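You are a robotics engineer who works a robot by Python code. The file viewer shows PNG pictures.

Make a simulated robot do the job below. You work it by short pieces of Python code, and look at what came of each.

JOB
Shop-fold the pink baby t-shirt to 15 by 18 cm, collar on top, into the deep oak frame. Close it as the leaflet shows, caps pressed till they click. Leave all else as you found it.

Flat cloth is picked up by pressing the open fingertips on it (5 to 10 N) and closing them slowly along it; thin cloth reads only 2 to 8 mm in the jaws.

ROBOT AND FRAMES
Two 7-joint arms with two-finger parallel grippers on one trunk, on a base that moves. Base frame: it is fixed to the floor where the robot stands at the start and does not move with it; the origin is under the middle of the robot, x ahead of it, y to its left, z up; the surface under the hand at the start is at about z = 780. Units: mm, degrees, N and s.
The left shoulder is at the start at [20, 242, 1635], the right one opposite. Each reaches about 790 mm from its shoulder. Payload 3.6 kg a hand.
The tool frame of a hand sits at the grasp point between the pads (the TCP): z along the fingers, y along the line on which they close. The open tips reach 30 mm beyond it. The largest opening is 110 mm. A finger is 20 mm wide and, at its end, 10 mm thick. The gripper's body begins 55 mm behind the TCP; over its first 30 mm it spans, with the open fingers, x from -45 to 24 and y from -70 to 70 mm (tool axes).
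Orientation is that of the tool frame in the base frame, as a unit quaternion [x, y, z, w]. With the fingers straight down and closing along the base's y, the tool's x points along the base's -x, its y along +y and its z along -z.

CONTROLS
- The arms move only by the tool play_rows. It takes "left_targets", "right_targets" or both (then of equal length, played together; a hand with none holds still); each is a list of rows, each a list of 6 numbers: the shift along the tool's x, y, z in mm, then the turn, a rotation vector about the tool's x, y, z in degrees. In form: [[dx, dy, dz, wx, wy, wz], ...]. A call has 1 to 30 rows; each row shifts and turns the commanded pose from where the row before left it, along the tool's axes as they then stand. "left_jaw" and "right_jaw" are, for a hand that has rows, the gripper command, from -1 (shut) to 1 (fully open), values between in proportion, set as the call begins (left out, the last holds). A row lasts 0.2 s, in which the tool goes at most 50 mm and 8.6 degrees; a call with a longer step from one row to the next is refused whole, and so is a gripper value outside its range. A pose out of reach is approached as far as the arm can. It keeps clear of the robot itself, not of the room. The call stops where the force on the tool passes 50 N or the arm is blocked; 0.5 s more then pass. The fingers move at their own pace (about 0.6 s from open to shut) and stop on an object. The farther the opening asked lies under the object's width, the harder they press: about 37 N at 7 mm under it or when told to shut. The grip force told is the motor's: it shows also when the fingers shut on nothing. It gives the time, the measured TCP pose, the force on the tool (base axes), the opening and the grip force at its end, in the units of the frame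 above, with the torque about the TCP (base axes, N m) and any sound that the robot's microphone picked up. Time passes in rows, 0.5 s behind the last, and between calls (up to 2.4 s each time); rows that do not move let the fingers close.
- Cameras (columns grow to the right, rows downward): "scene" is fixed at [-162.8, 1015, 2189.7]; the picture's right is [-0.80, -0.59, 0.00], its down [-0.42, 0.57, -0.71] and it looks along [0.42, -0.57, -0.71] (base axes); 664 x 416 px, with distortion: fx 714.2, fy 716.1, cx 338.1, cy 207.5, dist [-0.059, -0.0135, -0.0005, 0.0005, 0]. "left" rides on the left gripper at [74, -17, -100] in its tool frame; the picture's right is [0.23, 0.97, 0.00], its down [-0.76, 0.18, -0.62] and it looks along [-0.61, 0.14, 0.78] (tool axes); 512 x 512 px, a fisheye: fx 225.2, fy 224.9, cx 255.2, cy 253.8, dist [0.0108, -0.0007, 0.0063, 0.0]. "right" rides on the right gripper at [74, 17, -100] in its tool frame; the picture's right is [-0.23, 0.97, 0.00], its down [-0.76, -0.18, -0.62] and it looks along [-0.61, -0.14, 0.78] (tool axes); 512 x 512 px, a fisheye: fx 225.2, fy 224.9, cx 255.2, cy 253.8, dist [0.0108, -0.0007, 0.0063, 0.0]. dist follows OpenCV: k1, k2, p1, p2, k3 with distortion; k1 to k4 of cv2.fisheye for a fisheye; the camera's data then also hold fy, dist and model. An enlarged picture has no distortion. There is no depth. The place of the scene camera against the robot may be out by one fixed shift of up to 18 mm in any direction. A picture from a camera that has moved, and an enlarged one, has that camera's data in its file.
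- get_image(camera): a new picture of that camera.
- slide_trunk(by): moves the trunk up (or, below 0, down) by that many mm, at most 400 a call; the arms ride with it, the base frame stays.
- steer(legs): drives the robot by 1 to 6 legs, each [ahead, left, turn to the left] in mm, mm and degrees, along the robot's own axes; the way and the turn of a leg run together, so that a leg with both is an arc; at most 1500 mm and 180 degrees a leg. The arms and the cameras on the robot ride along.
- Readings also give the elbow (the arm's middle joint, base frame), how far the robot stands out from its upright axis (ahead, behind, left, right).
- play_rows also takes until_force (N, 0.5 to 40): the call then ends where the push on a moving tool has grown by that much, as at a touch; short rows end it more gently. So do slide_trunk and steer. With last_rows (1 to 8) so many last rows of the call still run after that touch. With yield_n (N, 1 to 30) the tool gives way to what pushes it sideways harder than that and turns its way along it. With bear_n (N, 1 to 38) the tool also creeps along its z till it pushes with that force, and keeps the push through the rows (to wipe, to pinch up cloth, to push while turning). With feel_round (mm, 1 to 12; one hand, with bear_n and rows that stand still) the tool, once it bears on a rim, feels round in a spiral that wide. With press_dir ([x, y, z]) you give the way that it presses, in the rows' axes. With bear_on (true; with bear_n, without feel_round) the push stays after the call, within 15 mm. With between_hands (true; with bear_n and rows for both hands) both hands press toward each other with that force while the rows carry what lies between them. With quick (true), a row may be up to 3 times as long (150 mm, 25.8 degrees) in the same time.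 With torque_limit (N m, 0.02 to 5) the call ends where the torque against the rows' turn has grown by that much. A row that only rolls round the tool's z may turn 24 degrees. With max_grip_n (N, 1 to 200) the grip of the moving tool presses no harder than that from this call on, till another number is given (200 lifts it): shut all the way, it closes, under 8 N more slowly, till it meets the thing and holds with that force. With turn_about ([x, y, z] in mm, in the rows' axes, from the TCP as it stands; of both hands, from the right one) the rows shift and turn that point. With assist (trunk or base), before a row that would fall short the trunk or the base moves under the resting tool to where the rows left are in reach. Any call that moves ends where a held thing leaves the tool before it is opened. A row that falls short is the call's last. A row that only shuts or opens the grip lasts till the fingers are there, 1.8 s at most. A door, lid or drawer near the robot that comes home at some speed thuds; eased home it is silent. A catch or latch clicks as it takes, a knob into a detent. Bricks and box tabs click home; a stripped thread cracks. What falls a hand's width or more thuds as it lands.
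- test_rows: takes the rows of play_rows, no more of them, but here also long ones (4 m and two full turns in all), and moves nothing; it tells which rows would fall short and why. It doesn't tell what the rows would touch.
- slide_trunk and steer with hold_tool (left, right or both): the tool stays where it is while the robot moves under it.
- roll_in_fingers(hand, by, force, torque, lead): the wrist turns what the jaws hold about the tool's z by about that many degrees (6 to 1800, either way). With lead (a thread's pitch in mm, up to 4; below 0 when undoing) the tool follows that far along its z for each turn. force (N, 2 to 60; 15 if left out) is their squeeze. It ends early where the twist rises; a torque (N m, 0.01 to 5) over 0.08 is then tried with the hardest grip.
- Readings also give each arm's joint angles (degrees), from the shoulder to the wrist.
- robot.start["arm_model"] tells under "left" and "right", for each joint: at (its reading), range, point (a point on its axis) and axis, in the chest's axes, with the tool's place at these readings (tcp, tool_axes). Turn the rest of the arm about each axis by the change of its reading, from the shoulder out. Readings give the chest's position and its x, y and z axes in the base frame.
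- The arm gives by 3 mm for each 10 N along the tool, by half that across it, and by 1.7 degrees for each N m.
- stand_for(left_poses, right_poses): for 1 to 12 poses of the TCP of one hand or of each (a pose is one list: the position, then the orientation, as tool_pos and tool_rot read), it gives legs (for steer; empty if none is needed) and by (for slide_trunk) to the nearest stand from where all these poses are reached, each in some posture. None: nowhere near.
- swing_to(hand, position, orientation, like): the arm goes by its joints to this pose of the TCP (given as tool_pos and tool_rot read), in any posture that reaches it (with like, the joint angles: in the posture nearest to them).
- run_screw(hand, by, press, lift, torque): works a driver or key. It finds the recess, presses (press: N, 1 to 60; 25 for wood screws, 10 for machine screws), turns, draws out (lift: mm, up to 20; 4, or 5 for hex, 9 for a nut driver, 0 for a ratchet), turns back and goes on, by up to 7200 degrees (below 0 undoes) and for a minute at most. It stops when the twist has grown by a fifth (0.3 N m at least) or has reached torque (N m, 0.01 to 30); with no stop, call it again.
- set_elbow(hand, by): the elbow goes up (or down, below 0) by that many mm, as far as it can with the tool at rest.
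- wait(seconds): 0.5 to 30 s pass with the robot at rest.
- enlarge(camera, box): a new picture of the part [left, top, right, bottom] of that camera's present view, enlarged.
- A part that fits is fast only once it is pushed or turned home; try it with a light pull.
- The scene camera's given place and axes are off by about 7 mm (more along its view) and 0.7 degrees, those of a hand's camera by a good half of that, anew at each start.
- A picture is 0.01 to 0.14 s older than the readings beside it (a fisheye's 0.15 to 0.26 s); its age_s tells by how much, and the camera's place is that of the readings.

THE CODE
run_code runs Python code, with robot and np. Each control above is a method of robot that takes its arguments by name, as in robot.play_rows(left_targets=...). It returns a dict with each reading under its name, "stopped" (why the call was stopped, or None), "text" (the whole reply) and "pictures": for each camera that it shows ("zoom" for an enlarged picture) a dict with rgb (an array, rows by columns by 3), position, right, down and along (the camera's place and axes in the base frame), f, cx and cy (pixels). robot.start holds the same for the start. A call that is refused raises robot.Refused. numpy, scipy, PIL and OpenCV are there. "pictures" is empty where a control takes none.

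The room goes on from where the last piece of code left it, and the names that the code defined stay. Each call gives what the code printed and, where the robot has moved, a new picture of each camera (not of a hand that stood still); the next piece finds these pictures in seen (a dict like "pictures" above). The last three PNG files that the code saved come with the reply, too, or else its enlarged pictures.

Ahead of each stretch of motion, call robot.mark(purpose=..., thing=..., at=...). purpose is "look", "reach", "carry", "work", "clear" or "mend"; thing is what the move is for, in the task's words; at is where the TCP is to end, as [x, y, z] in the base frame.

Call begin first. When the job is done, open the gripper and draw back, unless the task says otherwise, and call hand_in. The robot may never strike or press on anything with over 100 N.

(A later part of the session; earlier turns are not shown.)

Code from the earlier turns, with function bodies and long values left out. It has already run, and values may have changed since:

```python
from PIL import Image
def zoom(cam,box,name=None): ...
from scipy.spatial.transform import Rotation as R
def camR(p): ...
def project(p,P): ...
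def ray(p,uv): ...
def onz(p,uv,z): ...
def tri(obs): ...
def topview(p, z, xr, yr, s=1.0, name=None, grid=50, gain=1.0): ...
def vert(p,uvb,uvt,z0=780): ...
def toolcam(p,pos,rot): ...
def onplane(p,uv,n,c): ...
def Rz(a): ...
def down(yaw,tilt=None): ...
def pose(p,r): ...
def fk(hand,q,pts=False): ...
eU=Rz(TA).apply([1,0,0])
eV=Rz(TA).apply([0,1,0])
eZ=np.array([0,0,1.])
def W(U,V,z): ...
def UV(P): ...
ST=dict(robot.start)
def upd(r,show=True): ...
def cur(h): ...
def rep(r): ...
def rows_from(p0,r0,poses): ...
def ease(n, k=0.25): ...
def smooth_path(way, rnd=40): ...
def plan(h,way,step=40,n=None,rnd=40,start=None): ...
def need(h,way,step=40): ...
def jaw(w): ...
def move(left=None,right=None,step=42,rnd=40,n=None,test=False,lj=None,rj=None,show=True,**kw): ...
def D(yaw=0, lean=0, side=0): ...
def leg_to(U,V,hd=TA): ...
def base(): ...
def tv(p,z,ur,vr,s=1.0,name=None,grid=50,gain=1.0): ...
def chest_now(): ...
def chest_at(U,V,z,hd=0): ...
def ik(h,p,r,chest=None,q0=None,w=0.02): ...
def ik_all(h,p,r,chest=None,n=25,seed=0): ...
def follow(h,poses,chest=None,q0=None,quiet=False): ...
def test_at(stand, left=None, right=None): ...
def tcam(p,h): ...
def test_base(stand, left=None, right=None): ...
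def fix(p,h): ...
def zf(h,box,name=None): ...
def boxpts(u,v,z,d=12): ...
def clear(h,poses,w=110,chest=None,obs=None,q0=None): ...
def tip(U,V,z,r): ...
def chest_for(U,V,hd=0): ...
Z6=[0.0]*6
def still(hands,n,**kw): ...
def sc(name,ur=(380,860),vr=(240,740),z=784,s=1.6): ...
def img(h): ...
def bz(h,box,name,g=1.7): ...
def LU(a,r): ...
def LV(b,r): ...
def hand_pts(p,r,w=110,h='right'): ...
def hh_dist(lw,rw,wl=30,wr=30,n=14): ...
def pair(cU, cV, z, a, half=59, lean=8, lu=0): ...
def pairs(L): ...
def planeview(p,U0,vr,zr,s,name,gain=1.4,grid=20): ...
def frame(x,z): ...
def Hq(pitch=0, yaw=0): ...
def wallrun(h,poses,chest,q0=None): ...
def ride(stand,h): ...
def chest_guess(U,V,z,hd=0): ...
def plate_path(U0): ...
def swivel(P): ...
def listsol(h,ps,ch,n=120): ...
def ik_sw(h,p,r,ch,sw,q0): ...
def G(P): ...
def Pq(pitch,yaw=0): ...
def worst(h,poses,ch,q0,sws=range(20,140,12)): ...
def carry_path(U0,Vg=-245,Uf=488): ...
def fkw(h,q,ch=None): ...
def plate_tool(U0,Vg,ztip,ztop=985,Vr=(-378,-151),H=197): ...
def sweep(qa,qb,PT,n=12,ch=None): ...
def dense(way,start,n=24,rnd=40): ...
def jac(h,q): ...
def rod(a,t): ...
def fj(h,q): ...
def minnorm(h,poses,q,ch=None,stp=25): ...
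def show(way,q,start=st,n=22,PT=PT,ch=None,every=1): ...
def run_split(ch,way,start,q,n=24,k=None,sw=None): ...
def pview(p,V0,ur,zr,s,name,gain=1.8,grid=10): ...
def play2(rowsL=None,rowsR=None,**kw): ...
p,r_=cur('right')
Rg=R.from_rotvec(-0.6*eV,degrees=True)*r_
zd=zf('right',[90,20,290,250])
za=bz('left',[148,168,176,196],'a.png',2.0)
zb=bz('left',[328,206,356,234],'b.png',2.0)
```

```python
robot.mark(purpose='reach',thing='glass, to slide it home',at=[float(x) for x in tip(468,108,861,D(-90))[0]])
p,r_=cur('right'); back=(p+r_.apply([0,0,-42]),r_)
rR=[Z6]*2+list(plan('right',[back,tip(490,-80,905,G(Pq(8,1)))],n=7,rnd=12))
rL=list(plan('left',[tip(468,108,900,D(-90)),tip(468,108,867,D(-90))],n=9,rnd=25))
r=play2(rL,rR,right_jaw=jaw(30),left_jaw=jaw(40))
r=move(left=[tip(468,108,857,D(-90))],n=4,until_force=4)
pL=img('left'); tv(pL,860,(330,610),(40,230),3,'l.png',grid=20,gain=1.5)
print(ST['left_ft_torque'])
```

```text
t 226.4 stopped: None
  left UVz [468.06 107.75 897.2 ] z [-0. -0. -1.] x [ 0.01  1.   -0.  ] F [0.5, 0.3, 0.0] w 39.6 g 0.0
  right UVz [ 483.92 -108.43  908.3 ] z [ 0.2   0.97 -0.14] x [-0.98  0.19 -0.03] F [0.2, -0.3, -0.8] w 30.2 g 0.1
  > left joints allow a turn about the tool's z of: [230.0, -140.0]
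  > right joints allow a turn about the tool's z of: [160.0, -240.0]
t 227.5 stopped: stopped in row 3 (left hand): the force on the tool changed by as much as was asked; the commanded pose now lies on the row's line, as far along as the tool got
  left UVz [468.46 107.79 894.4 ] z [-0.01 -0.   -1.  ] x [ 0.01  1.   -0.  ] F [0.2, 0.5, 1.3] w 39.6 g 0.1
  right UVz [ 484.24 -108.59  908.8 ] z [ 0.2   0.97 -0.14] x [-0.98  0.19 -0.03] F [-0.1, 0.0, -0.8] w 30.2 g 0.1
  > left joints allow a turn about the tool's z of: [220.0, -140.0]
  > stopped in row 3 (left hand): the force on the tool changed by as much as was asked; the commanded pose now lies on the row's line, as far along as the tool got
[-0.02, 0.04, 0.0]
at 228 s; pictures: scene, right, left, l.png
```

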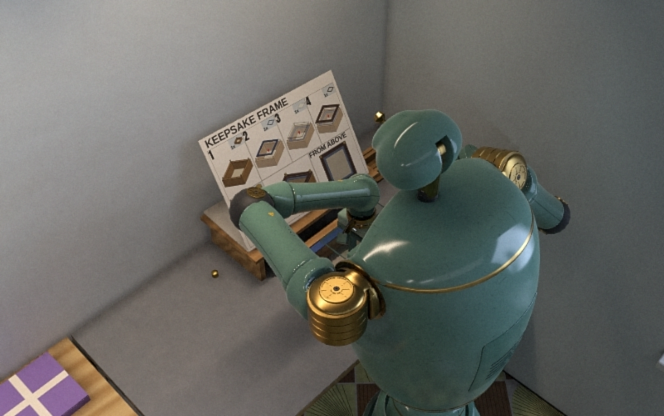

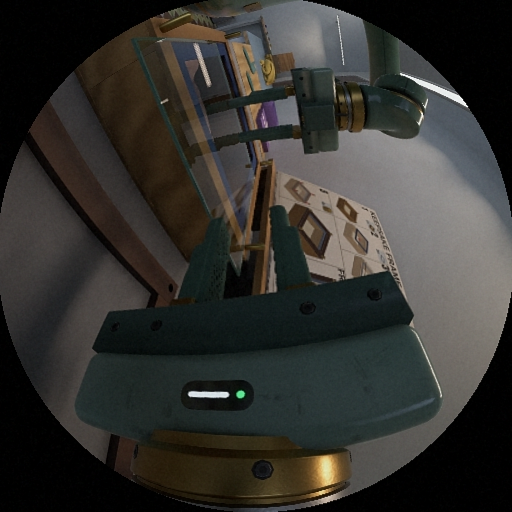

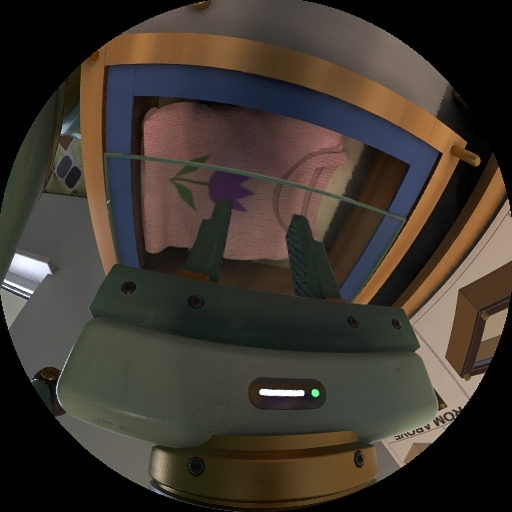

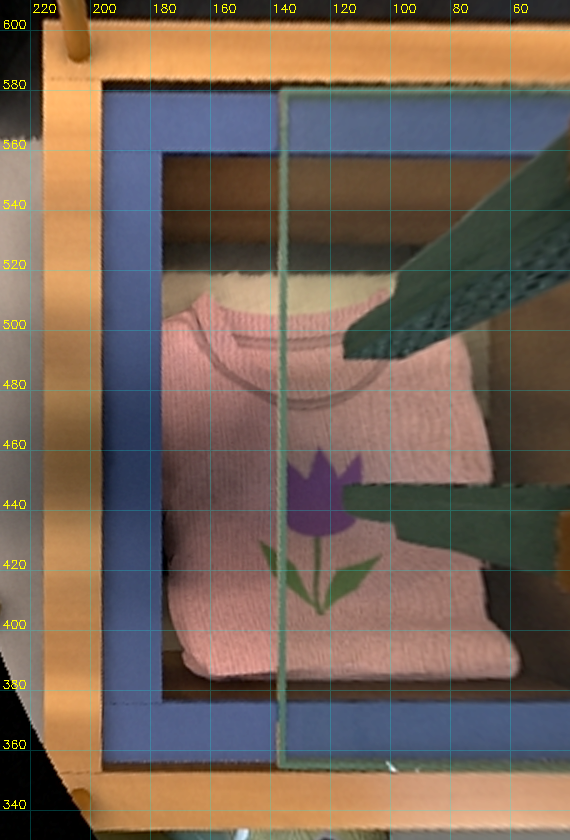

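```python
robot.mark(purpose='work',thing='glass into the rebate',at=[float(x) for x in tip(468,167,861,D(-90))[0]])
p,r_=cur('left'); d=r_.inv().apply(eV)
steps=np.diff(np.r_[0,ease(9)])*57
rows=[Z6]*2+[[*(d*s).tolist(),0,0,0] for s in steps]
r=upd(robot.play_rows(left_targets=rows,bear_n=6,bear_on=True))
pL=img('left'); tv(pL,860,(330,610),(80,240),3,'l.png',grid=20,gain=1.5)
zc=bz('right',[180,20,235,75],'c.png',2.0)
```

```text
t 230.1 stopped: None
  left UVz [466.96 162.62 893.7 ] z [-0.   -0.01 -1.  ] x [-0.    1.   -0.01] F [0.5, -5.2, 4.7] w 39.6 g 0.1
  right UVz [ 484.21 -109.1   908.7 ] z [ 0.2   0.97 -0.14] x [-0.98  0.19 -0.03] F [0.0, 0.0, -0.9] w 30.2 g 0.1
  > left joints allow a turn about the tool's z of: [220.0, -150.0]
at 230 s; pictures: scene, left, l.png, c.png
```

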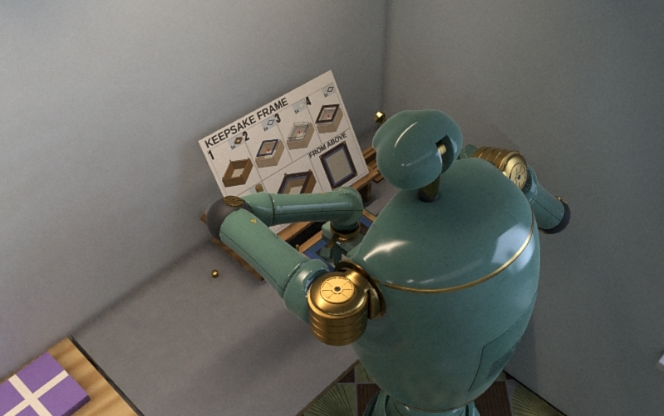

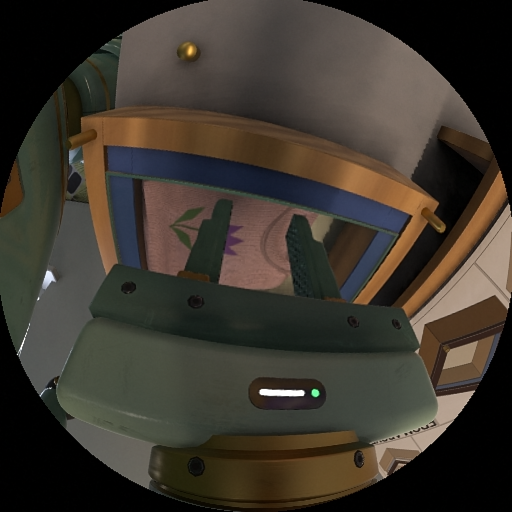

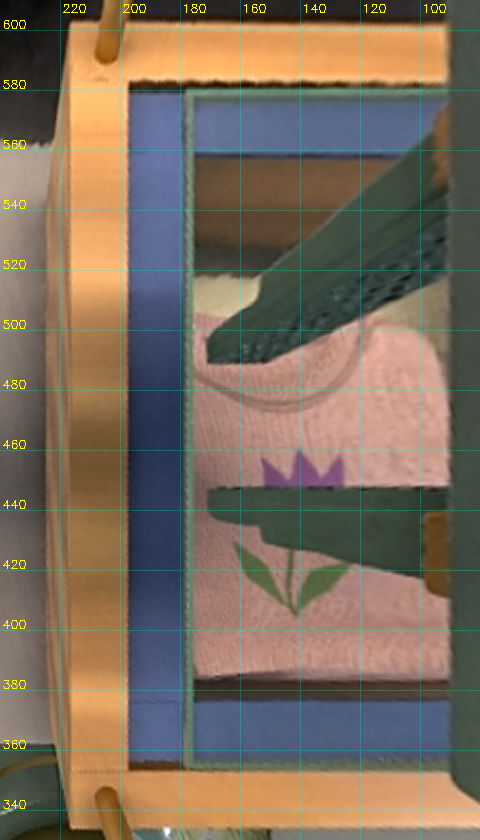

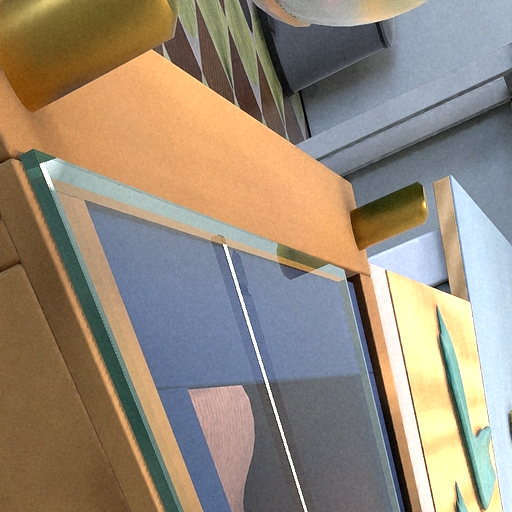

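```python
wl=[tip(468,160,878,D(-90)),tip(468,-3,880,D(-90)),tip(468,-7,869.5,D(-90))]
t_=move(left=wl,test=True)
print([round(float(np.min(np.linalg.norm(hand_pts(*w,40,'left')[:,None]-hand_pts(*cur('right'),30)[None],axis=2)))) for w in wl])
if 'every row' in t_['text']:
    robot.mark(purpose='mend',thing='glass caught on the mat, push it from its trailing edge',at=[float(x) for x in tip(468,-7,864,D(-90))[0]])
    r=move(left=wl,rnd=10)
    zc=bz('right',[150,20,330,260],'c.png',2.0)
    pL=img('left'); tv(pL,862,(330,610),(-60,200),3,'l.png',grid=20,gain=1.5)
```

```text
6 rows: left hand would fall short: row 6 (row 6: joint 2 at its end (1 is at the shoulder); short by 14.0 mm and 0.0 degrees; no clear posture reaches the last pose from here; it does with the base -71.0 mm ahead and -71.0 to the left; it does with the tool turned by [-12.0, -9.0, 0.0] degrees about the base axes; with assist the robot looks for a place from which the rows are in reach)
[188, 42, 31]
at 230 s; pictures: scene
```

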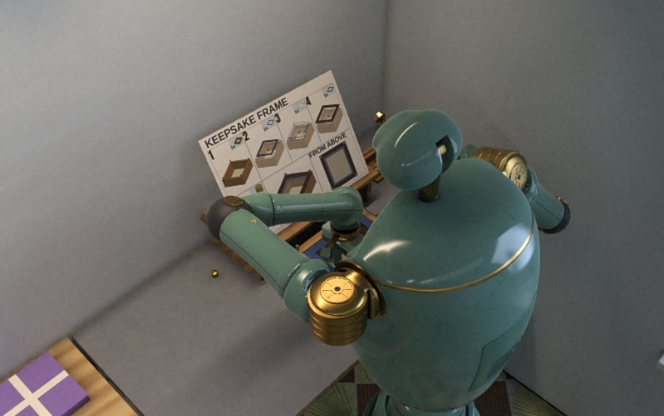

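```python
for ln in (12,16,20):
    Rl=D(-90,ln); wl=[tip(468,158,880,D(-90,2)),tip(468,-15,884,Rl),tip(468,-22,866,Rl)]
    print(ln,end=' '); t_=move(left=wl,test=True)
    print([round(float(np.min(np.linalg.norm(hand_pts(*w,40,'left')[:,None]-hand_pts(*cur('right'),30)[None],axis=2)))) for w in wl])
print(ST['left_joint angles'])
```

```text
12 7 rows: every row is in reach
[189, 56, 37]
16 7 rows: every row is in reach
[189, 56, 43]
20 6 rows: every row is in reach
[189, 56, 48]
[97.1, 1.6, -111.5, 111.2, 104.7, -82.3, 45.1]
at 230 s; pictures: scene
```

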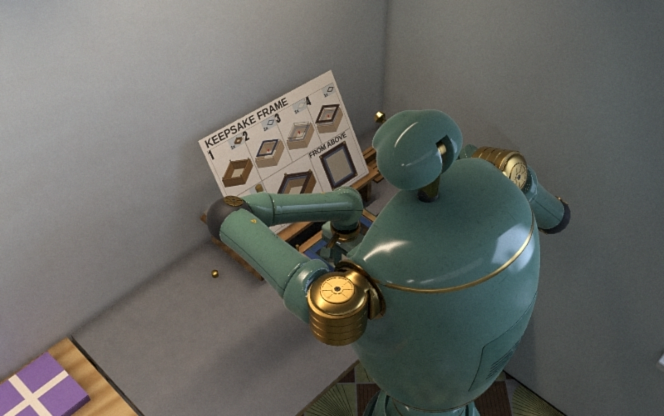

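```python
Rl=D(-90,12)
robot.mark(purpose='mend',thing='glass caught on the mat, push it from its trailing edge',at=[float(x) for x in tip(468,-20,867,Rl)[0]])
r=move(left=[tip(467,159,880,D(-90,1)),tip(468,-14,886,Rl),tip(468,-19,873,Rl)],rnd=12,n=9)
pL=img('left'); tv(pL,863,(330,610),(-60,140),3,'l.png',grid=20,gain=1.5)
zc=bz('right',[150,20,330,260],'c.png',2.0)
```

```text
t 232.3 stopped: None
  left UVz [467.92 -10.96 898.8 ] z [ 0.   -0.19 -0.98] x [ 0.    0.98 -0.19] F [0.1, 0.1, 0.0] w 39.6 g 0.0
  right UVz [ 484.36 -108.68  908.8 ] z [ 0.2   0.97 -0.14] x [-0.98  0.19 -0.03] F [-0.1, -0.1, -0.7] w 30.2 g 0.1
  > left joints allow a turn about the tool's z of: [210.0, -140.0]
at 232 s; pictures: scene, left, l.png, c.png
```

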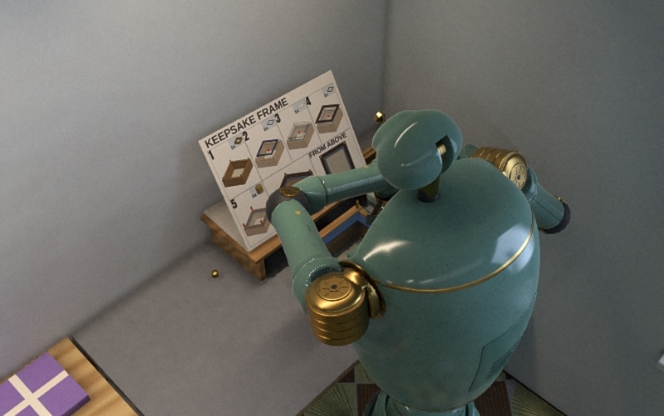

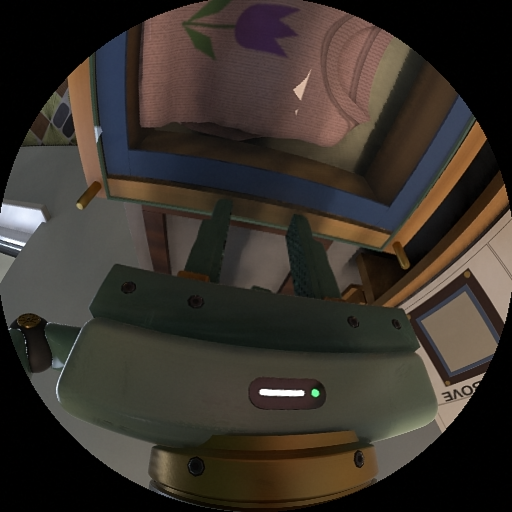

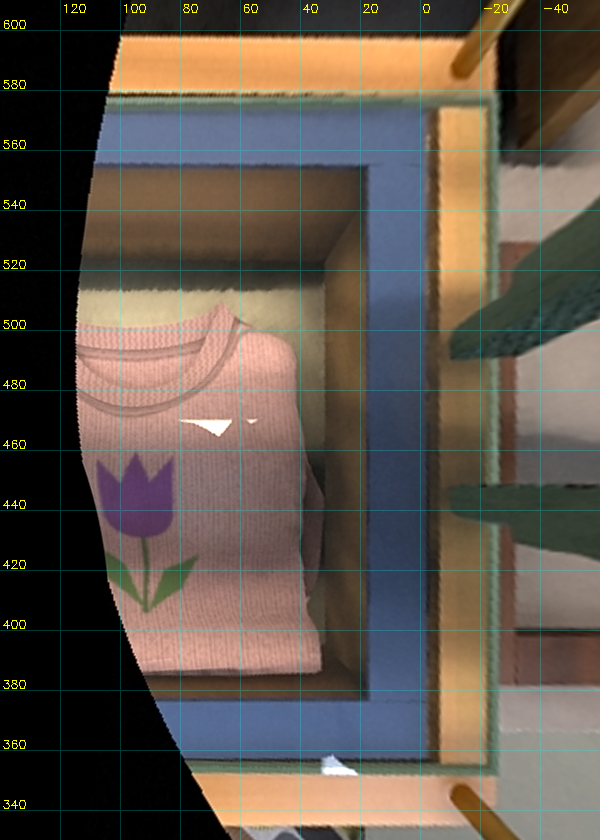

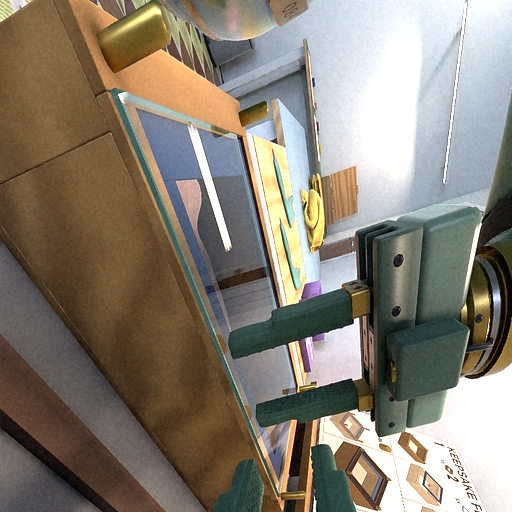

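```python
Rl=D(-90,15)
r=move(left=[tip(468,-25,863,Rl)],n=4,until_force=4)
p,r_=cur('left'); d=r_.inv().apply(eV)
steps=np.diff(np.r_[0,ease(6)])*19
rows=[Z6]*3+[[*(d*s).tolist(),0,0,0] for s in steps]
if r['stopped']:
    r=upd(robot.play_rows(left_targets=rows,bear_n=9,bear_on=True))
pL=img('left'); tv(pL,861.5,(330,610),(-60,140),3,'l.png',grid=20,gain=1.5)
zc=bz('right',[180,20,235,75],'c.png',2.0)
```

```text
t 233.3 stopped: stopped in row 2 (left hand): the force on the tool changed by as much as was asked; the commanded pose now lies on the row's line, as far along as the tool got
  left UVz [468.05 -11.14 898.5 ] z [ 0.   -0.2  -0.98] x [ 0.    0.98 -0.2 ] F [0.0, 0.5, 1.2] w 39.6 g 0.1
  right UVz [ 484.26 -108.69  908.8 ] z [ 0.2   0.97 -0.14] x [-0.98  0.19 -0.03] F [0.0, -0.3, -0.7] w 30.2 g 0.1
  > left joints allow a turn about the tool's z of: [210.0, -140.0]
  > stopped in row 2 (left hand): the force on the tool changed by as much as was asked; the commanded pose now lies on the row's line, as far along as the tool got
t 235.4 stopped: None
  left UVz [467.35   2.78 898.1 ] z [-0.01 -0.23 -0.97] x [-0.01  0.97 -0.23] F [-0.5, -8.5, 12.5] w 39.6 g 0.0
  right UVz [ 483.81 -109.15  908.7 ] z [ 0.2   0.97 -0.14] x [-0.98  0.19 -0.03] F [0.1, 0.1, -0.8] w 30.2 g 0.1
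  > left joints allow a turn about the tool's z of: [210.0, -140.0]
at 235 s; pictures: scene, left, l.png, c.png
```

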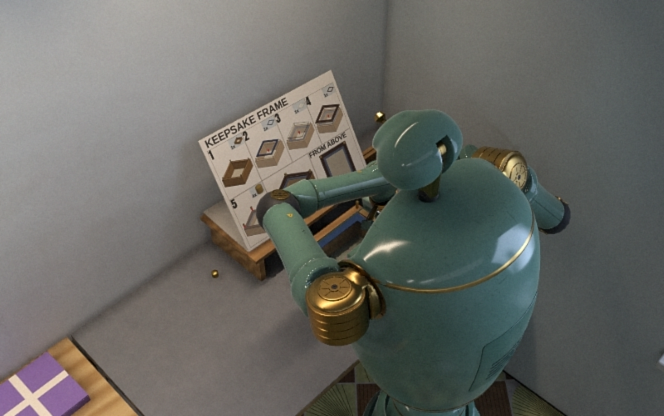

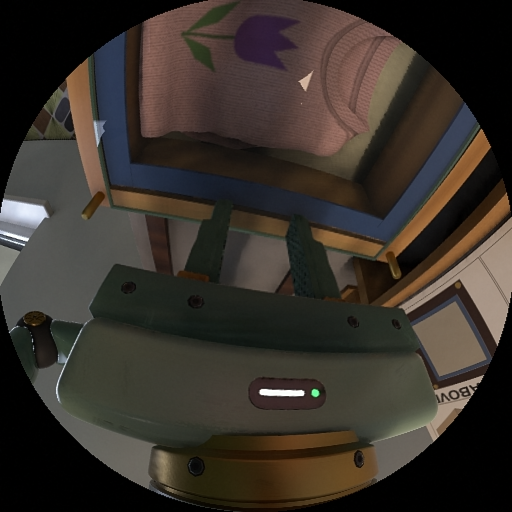

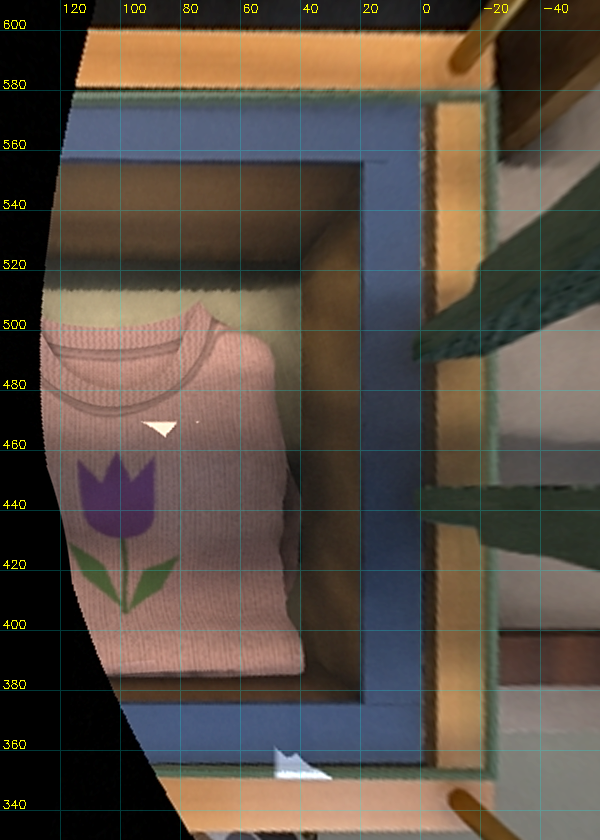

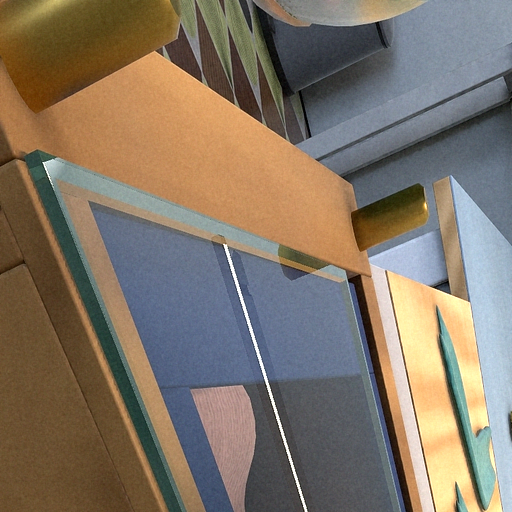

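```python
Rl=D(-90,15)
wl=[tip(468,-10,878,Rl),tip(468,-40,877,Rl),tip(468,-42,867,Rl)]
t_=move(left=wl,test=True)
if 'every row' in t_['text']:
    r=move(left=wl,rnd=6,n=7)
    p,r_=cur('left'); print(UV(p+r_.apply([0,0,30])))
    zc=bz('right',[195,110,265,200],'c.png',2.2)
    pL=img('left'); tv(pL,861.5,(330,610),(-70,100),3,'l.png',grid=20,gain=1.5)
```

```text
2 rows: every row is in reach
t 236.9 stopped: None
  left UVz [468.25 -27.54 898.2 ] z [ 0.   -0.24 -0.97] x [ 0.01  0.97 -0.24] F [1.4, 8.2, 22.2] w 39.6 g 0.1
  right UVz [ 483.7  -107.45  909.6 ] z [ 0.2   0.97 -0.14] x [-0.98  0.19 -0.03] F [0.1, -0.2, -0.5] w 30.2 g 0.1
  > left joints allow a turn about the tool's z of: [200.0, -140.0]
[468.26 -34.83 869.1 ]
at 237 s; pictures: scene, left, c.png, l.png
```

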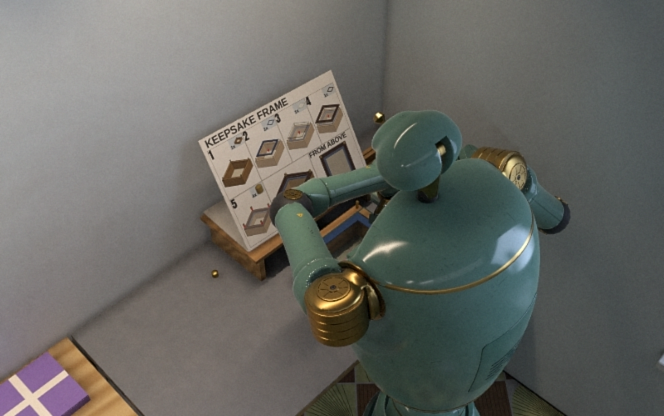

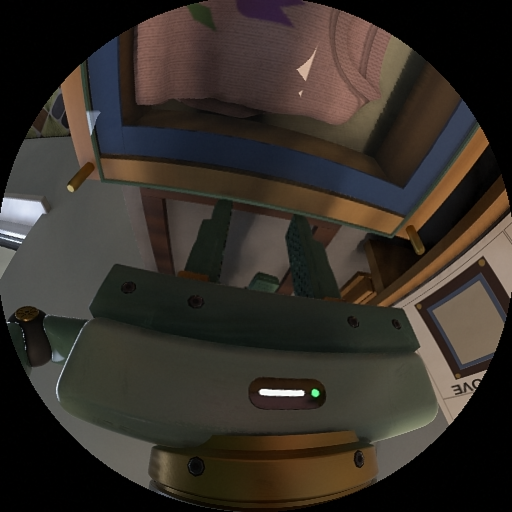

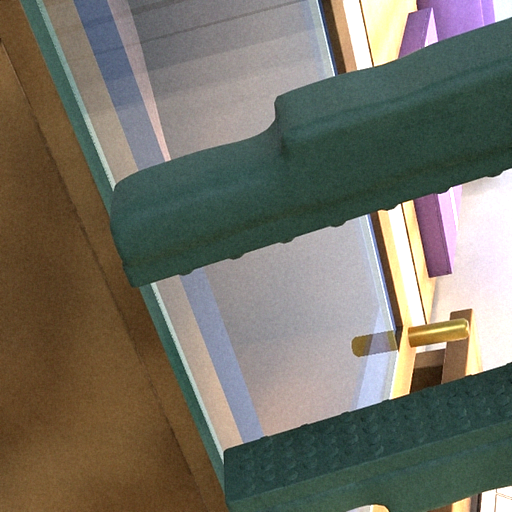

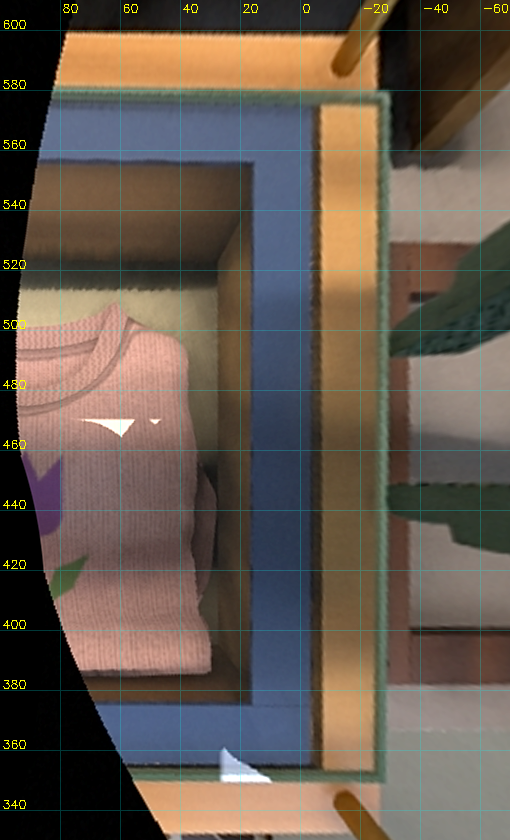

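```python
zc=bz('right',[180,20,235,75],'c.png',2.0)
zd=bz('right',[215,30,250,65],'d.png',2.0)
ze=bz('left',[200,175,320,235],'e.png',2.4)
```

```text
at 237 s; pictures: c.png, d.png, e.png
```

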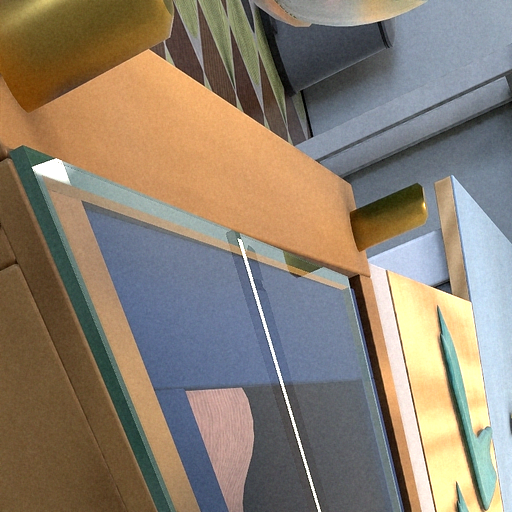

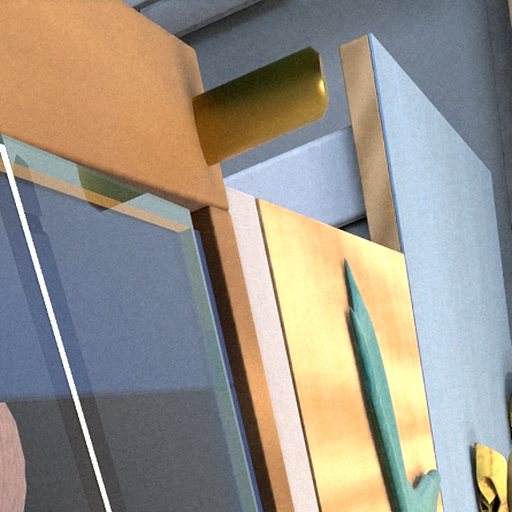

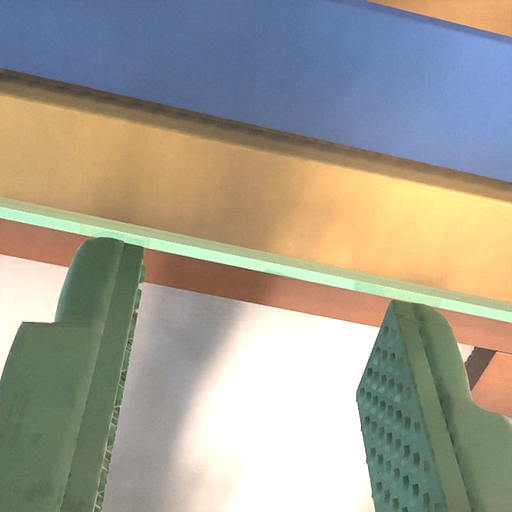

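```python
robot.mark(purpose='work',thing='glass into the rebate',at=[float(x) for x in (cur('left')[0]+24*eV)])
p,r_=cur('left'); d=r_.inv().apply(eV)
steps=np.diff(np.r_[0,ease(5)])*13
r=upd(robot.play_rows(left_targets=[[*(d*s).tolist(),0,0,0] for s in steps]))
zc=bz('right',[180,20,235,75],'c.png',2.0)
pL=img('left'); tv(pL,861.5,(330,610),(-70,100),3,'l.png',grid=20,gain=1.5)
```

```text
t 238.1 stopped: None
  left UVz [467.44 -21.8  898.4 ] z [-0.   -0.26 -0.97] x [ 0.    0.97 -0.26] F [-0.4, -9.9, 19.9] w 39.6 g 0.1
  right UVz [ 483.72 -109.26  908.8 ] z [ 0.2   0.97 -0.14] x [-0.98  0.19 -0.03] F [0.1, -0.2, -0.8] w 30.2 g 0.1
  > left joints allow a turn about the tool's z of: [200.0, -140.0]
at 238 s; pictures: scene, left, c.png, l.png
```

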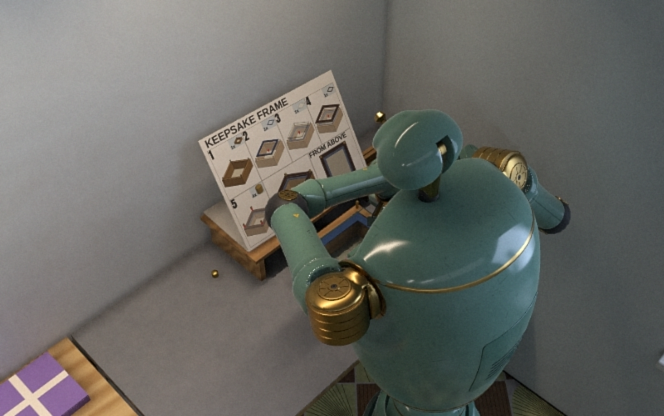

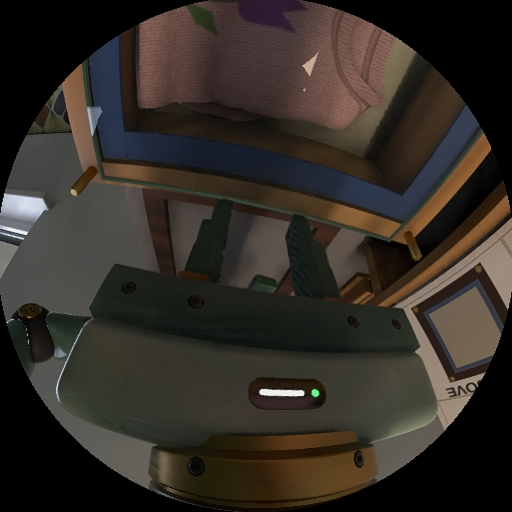

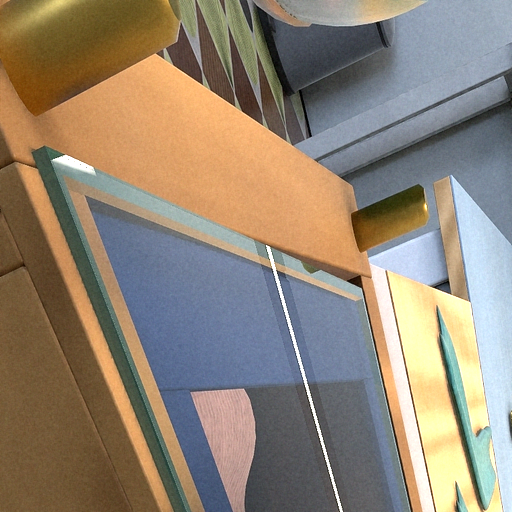

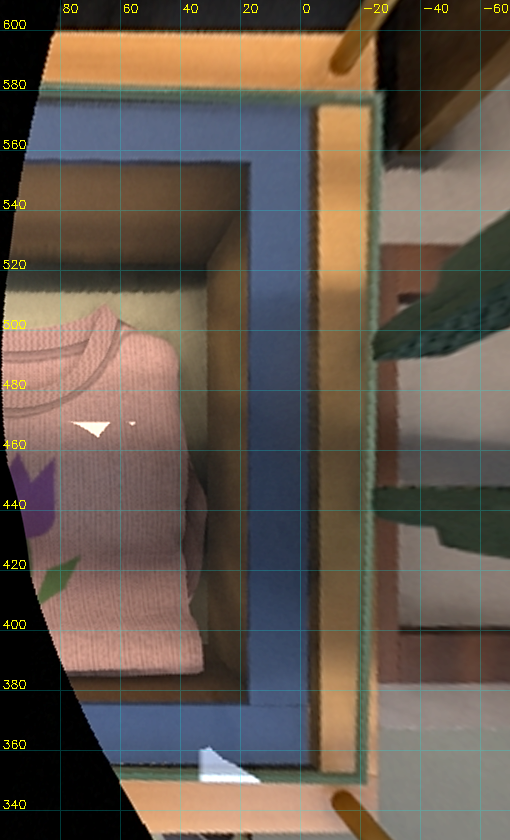

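```python
def rel(h,dV=0,dU=0,dz=0,yaw=0,n=4,about=30):
    p,r_=cur(h); t0=p+r_.apply([0,0,about]); out=[]
    for a in ease(n):
        ra=Rz(yaw*a)*r_; out.append((t0+a*(dV*eV+dU*eU+dz*eZ)-ra.apply([0,0,about]),ra))
    return rows_from(p,r_,out)
r=upd(robot.play_rows(left_targets=rel('left',dV=6,yaw=2.0,n=4)))
print(ST['left_ft_torque'])
zc=bz('right',[180,20,235,75],'c.png',2.0)
pL=img('left'); tv(pL,861.5,(330,610),(-50,110),3.5,'l.png',grid=20,gain=1.5)
```

```text
t 239.4 stopped: None
  left UVz [467.43 -14.34 898.4 ] z [ 0.   -0.26 -0.97] x [-0.03  0.97 -0.26] F [-0.8, -8.5, 19.2] w 39.6 g 0.5
  right UVz [ 483.65 -108.67  909.1 ] z [ 0.2   0.97 -0.14] x [-0.98  0.19 -0.03] F [0.0, 0.0, -0.7] w 30.2 g 0.1
  > left joints allow a turn about the tool's z of: [210.0, -130.0]
[-0.18, 0.47, 0.14]
at 239 s; pictures: scene, left, c.png, l.png
```

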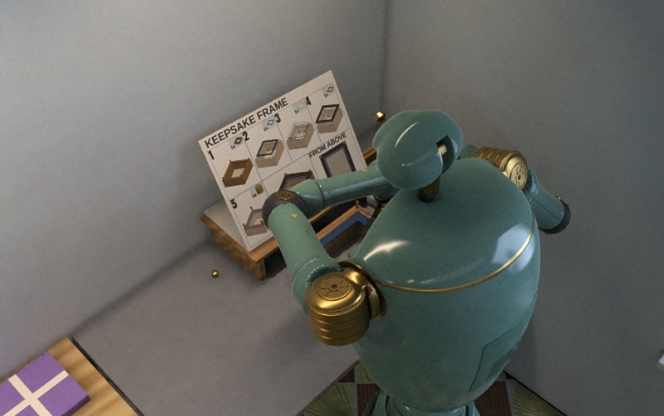

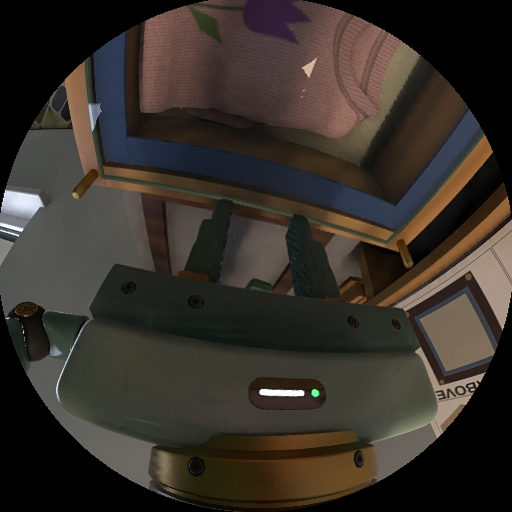

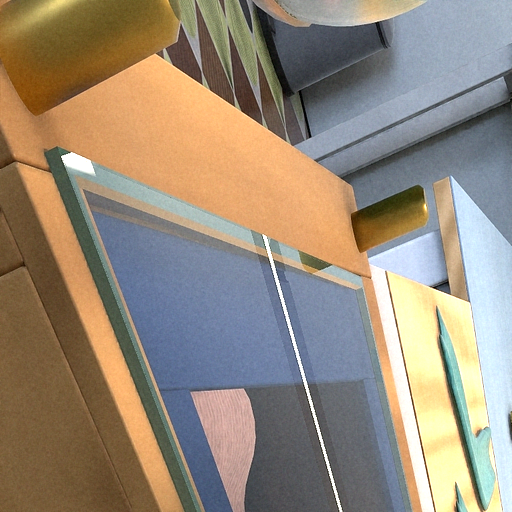

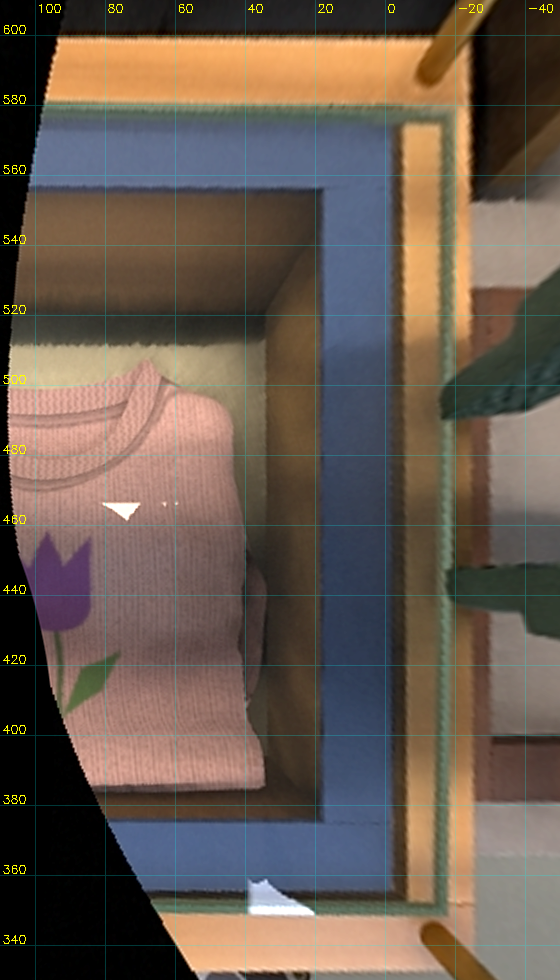

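```python
def rel(h,dV=0,dU=0,dz=0,yaw=0,n=4,about=30,rot=None):
    p,r_=cur(h); t0=p+r_.apply([0,0,about]); out=[]; w=yaw*eZ+(0 if rot is None else rot)
    for a in ease(n):
        ra=R.from_rotvec(w*a,degrees=True)*r_; out.append((t0+a*(dV*eV+dU*eU+dz*eZ)-ra.apply([0,0,about]),ra))
    return rows_from(p,r_,out)
print('far finger dz',R.from_rotvec(1.1*eV,degrees=True).apply(25*eU)[2])
r=upd(robot.play_rows(left_targets=rel('left',dV=7.5,dU=2.2,dz=1.0,n=4,rot=1.1*eV)))
print(ST['left_ft_torque'])
zc=bz('right',[180,20,235,75],'c.png',2.0)
pL=img('left'); tv(pL,861.5,(330,610),(-50,110),3.5,'l.png',grid=20,gain=1.5)
```

```text
far finger dz -0.4799360599922416
t 240.4 stopped: None
  left UVz [469.76  -6.2  898.3 ] z [-0.   -0.25 -0.97] x [-0.03  0.97 -0.25] F [-2.7, -4.6, 16.8] w 39.4 g 0.0
  right UVz [ 483.55 -108.68  909.2 ] z [ 0.2   0.97 -0.14] x [-0.98  0.19 -0.03] F [0.1, -0.1, -0.7] w 30.2 g 0.1
  > left joints allow a turn about the tool's z of: [210.0, -140.0]
[-0.17, -0.23, -0.09]
at 240 s; pictures: scene, left, c.png, l.png
```

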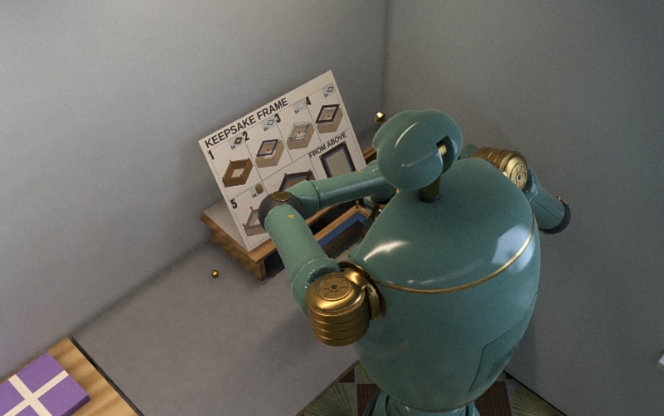

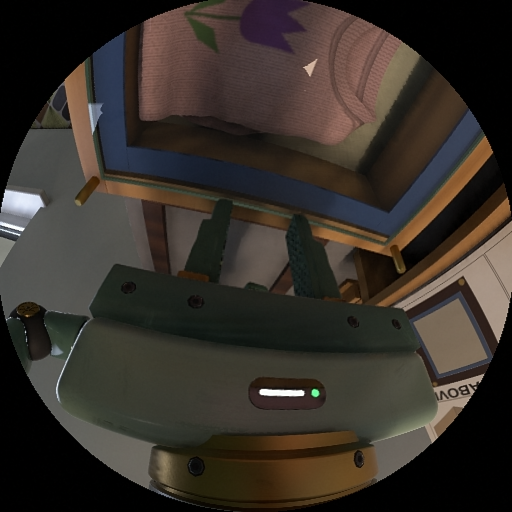

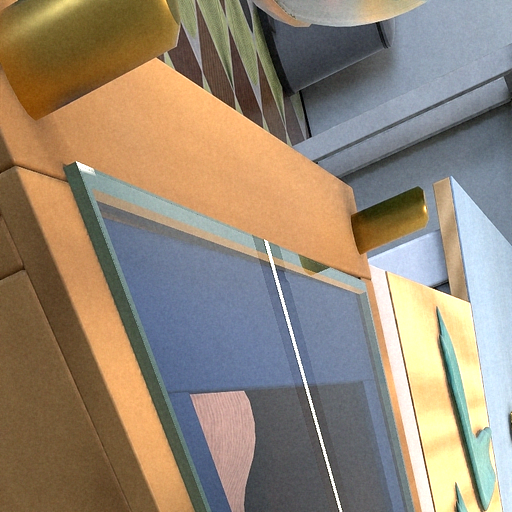

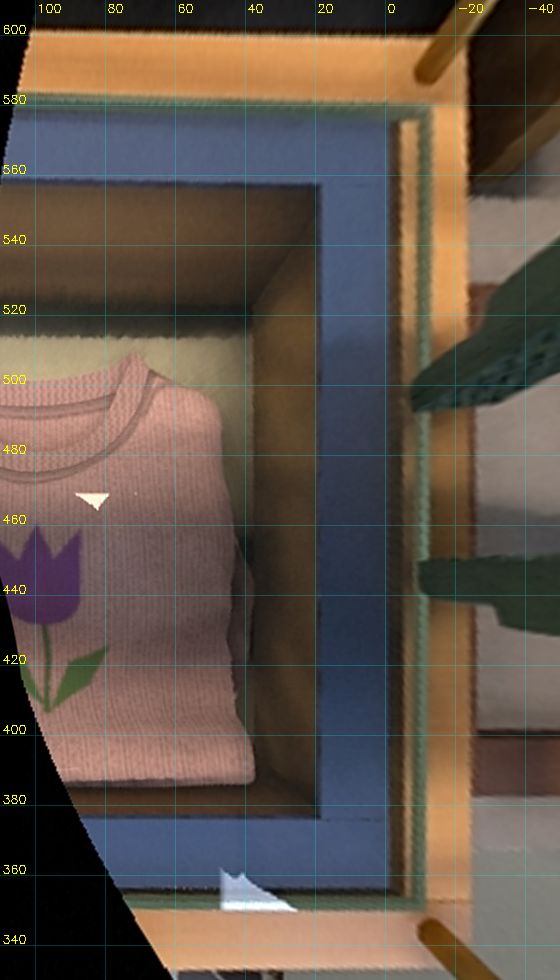

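```python
robot.mark(purpose='reach',thing='glass, near its leading edge',at=[float(x) for x in tip(468,150,862,D(-90))[0]])
p,r_=cur('left')
r=move(left=[(p+[0,0,24],r_),tip(468,112,945,D(-90))],rnd=12,n=8)
pL=img('left'); tv(pL,860,(320,620),(-50,240),3,'l.png',grid=20,gain=1.5)
```

```text
t 242.4 stopped: None
  left UVz [468.7  113.97 969.9 ] z [ 0.    0.01 -1.  ] x [-0.    1.    0.01] F [-0.2, 0.3, 0.5] w 39.6 g 0.0
  right UVz [ 484.13 -108.51  909.1 ] z [ 0.2   0.97 -0.14] x [-0.98  0.19 -0.03] F [-0.3, -0.1, -0.8] w 30.2 g 0.2
  > left joints allow a turn about the tool's z of: [250.0, -160.0]
at 242 s; pictures: scene, left, l.png
```

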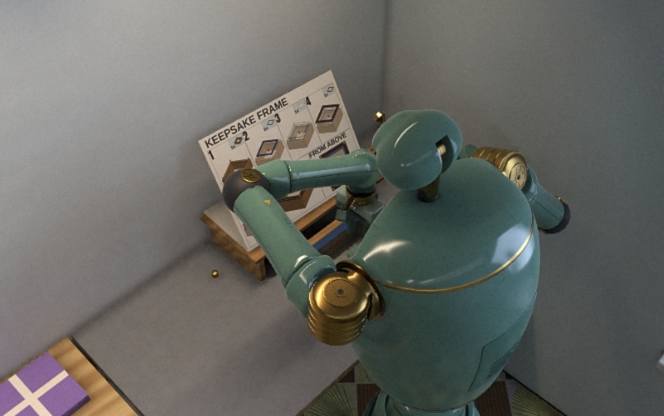

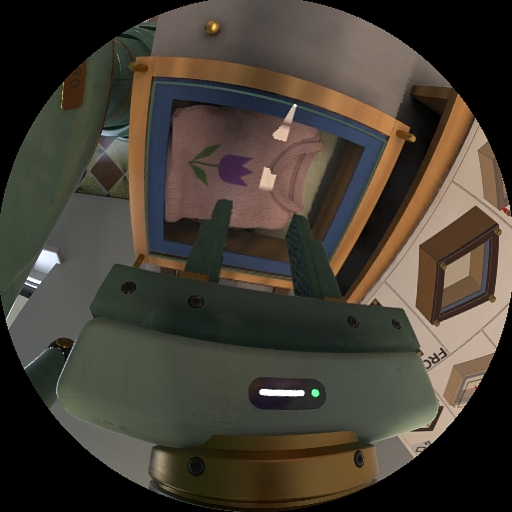

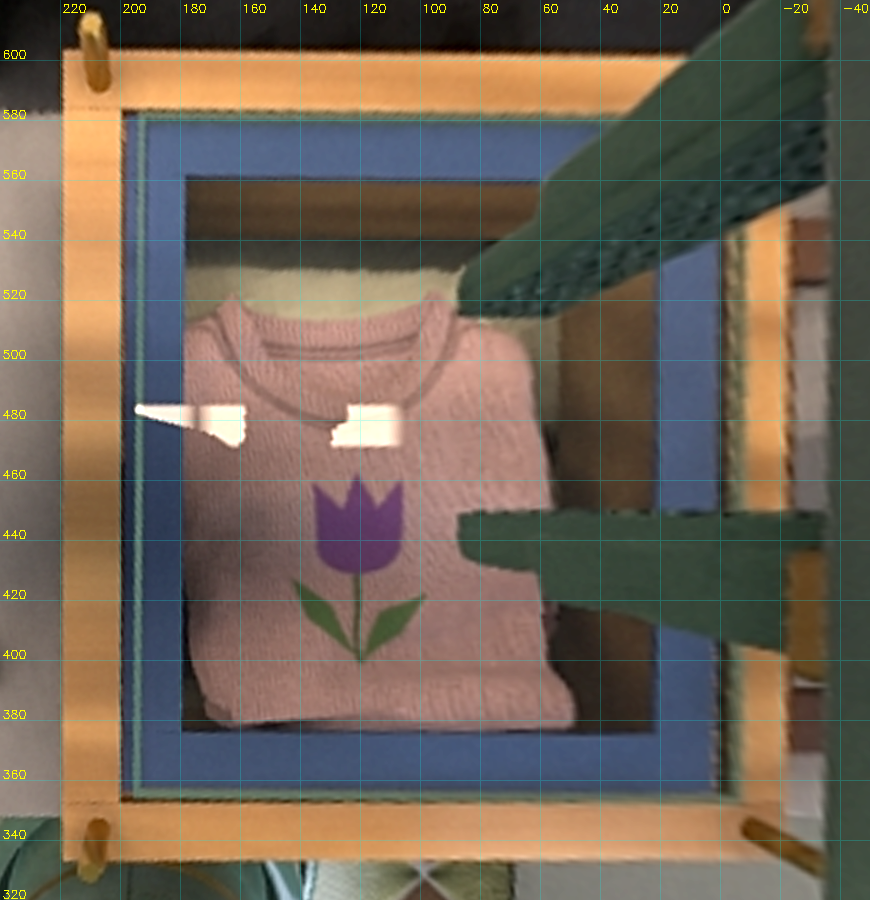

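```python
za=bz('left',[140,65,170,95],'a.png',2.0)
zb=bz('left',[372,120,402,150],'b.png',2.0)
zc=bz('left',[132,238,162,268],'c.png',2.0)
zd=bz('right',[180,20,235,75],'d.png',2.0)
ims=[np.array(Image.open(n)) for n in('a.png','b.png','c.png','d.png')]
Image.fromarray(np.vstack([np.hstack(ims[:2]),np.hstack(ims[2:])])).save('e.png')
import os
for n in('a.png','b.png','c.png','d.png'): os.remove(n)
```

```text
at 242 s; pictures: e.png
```

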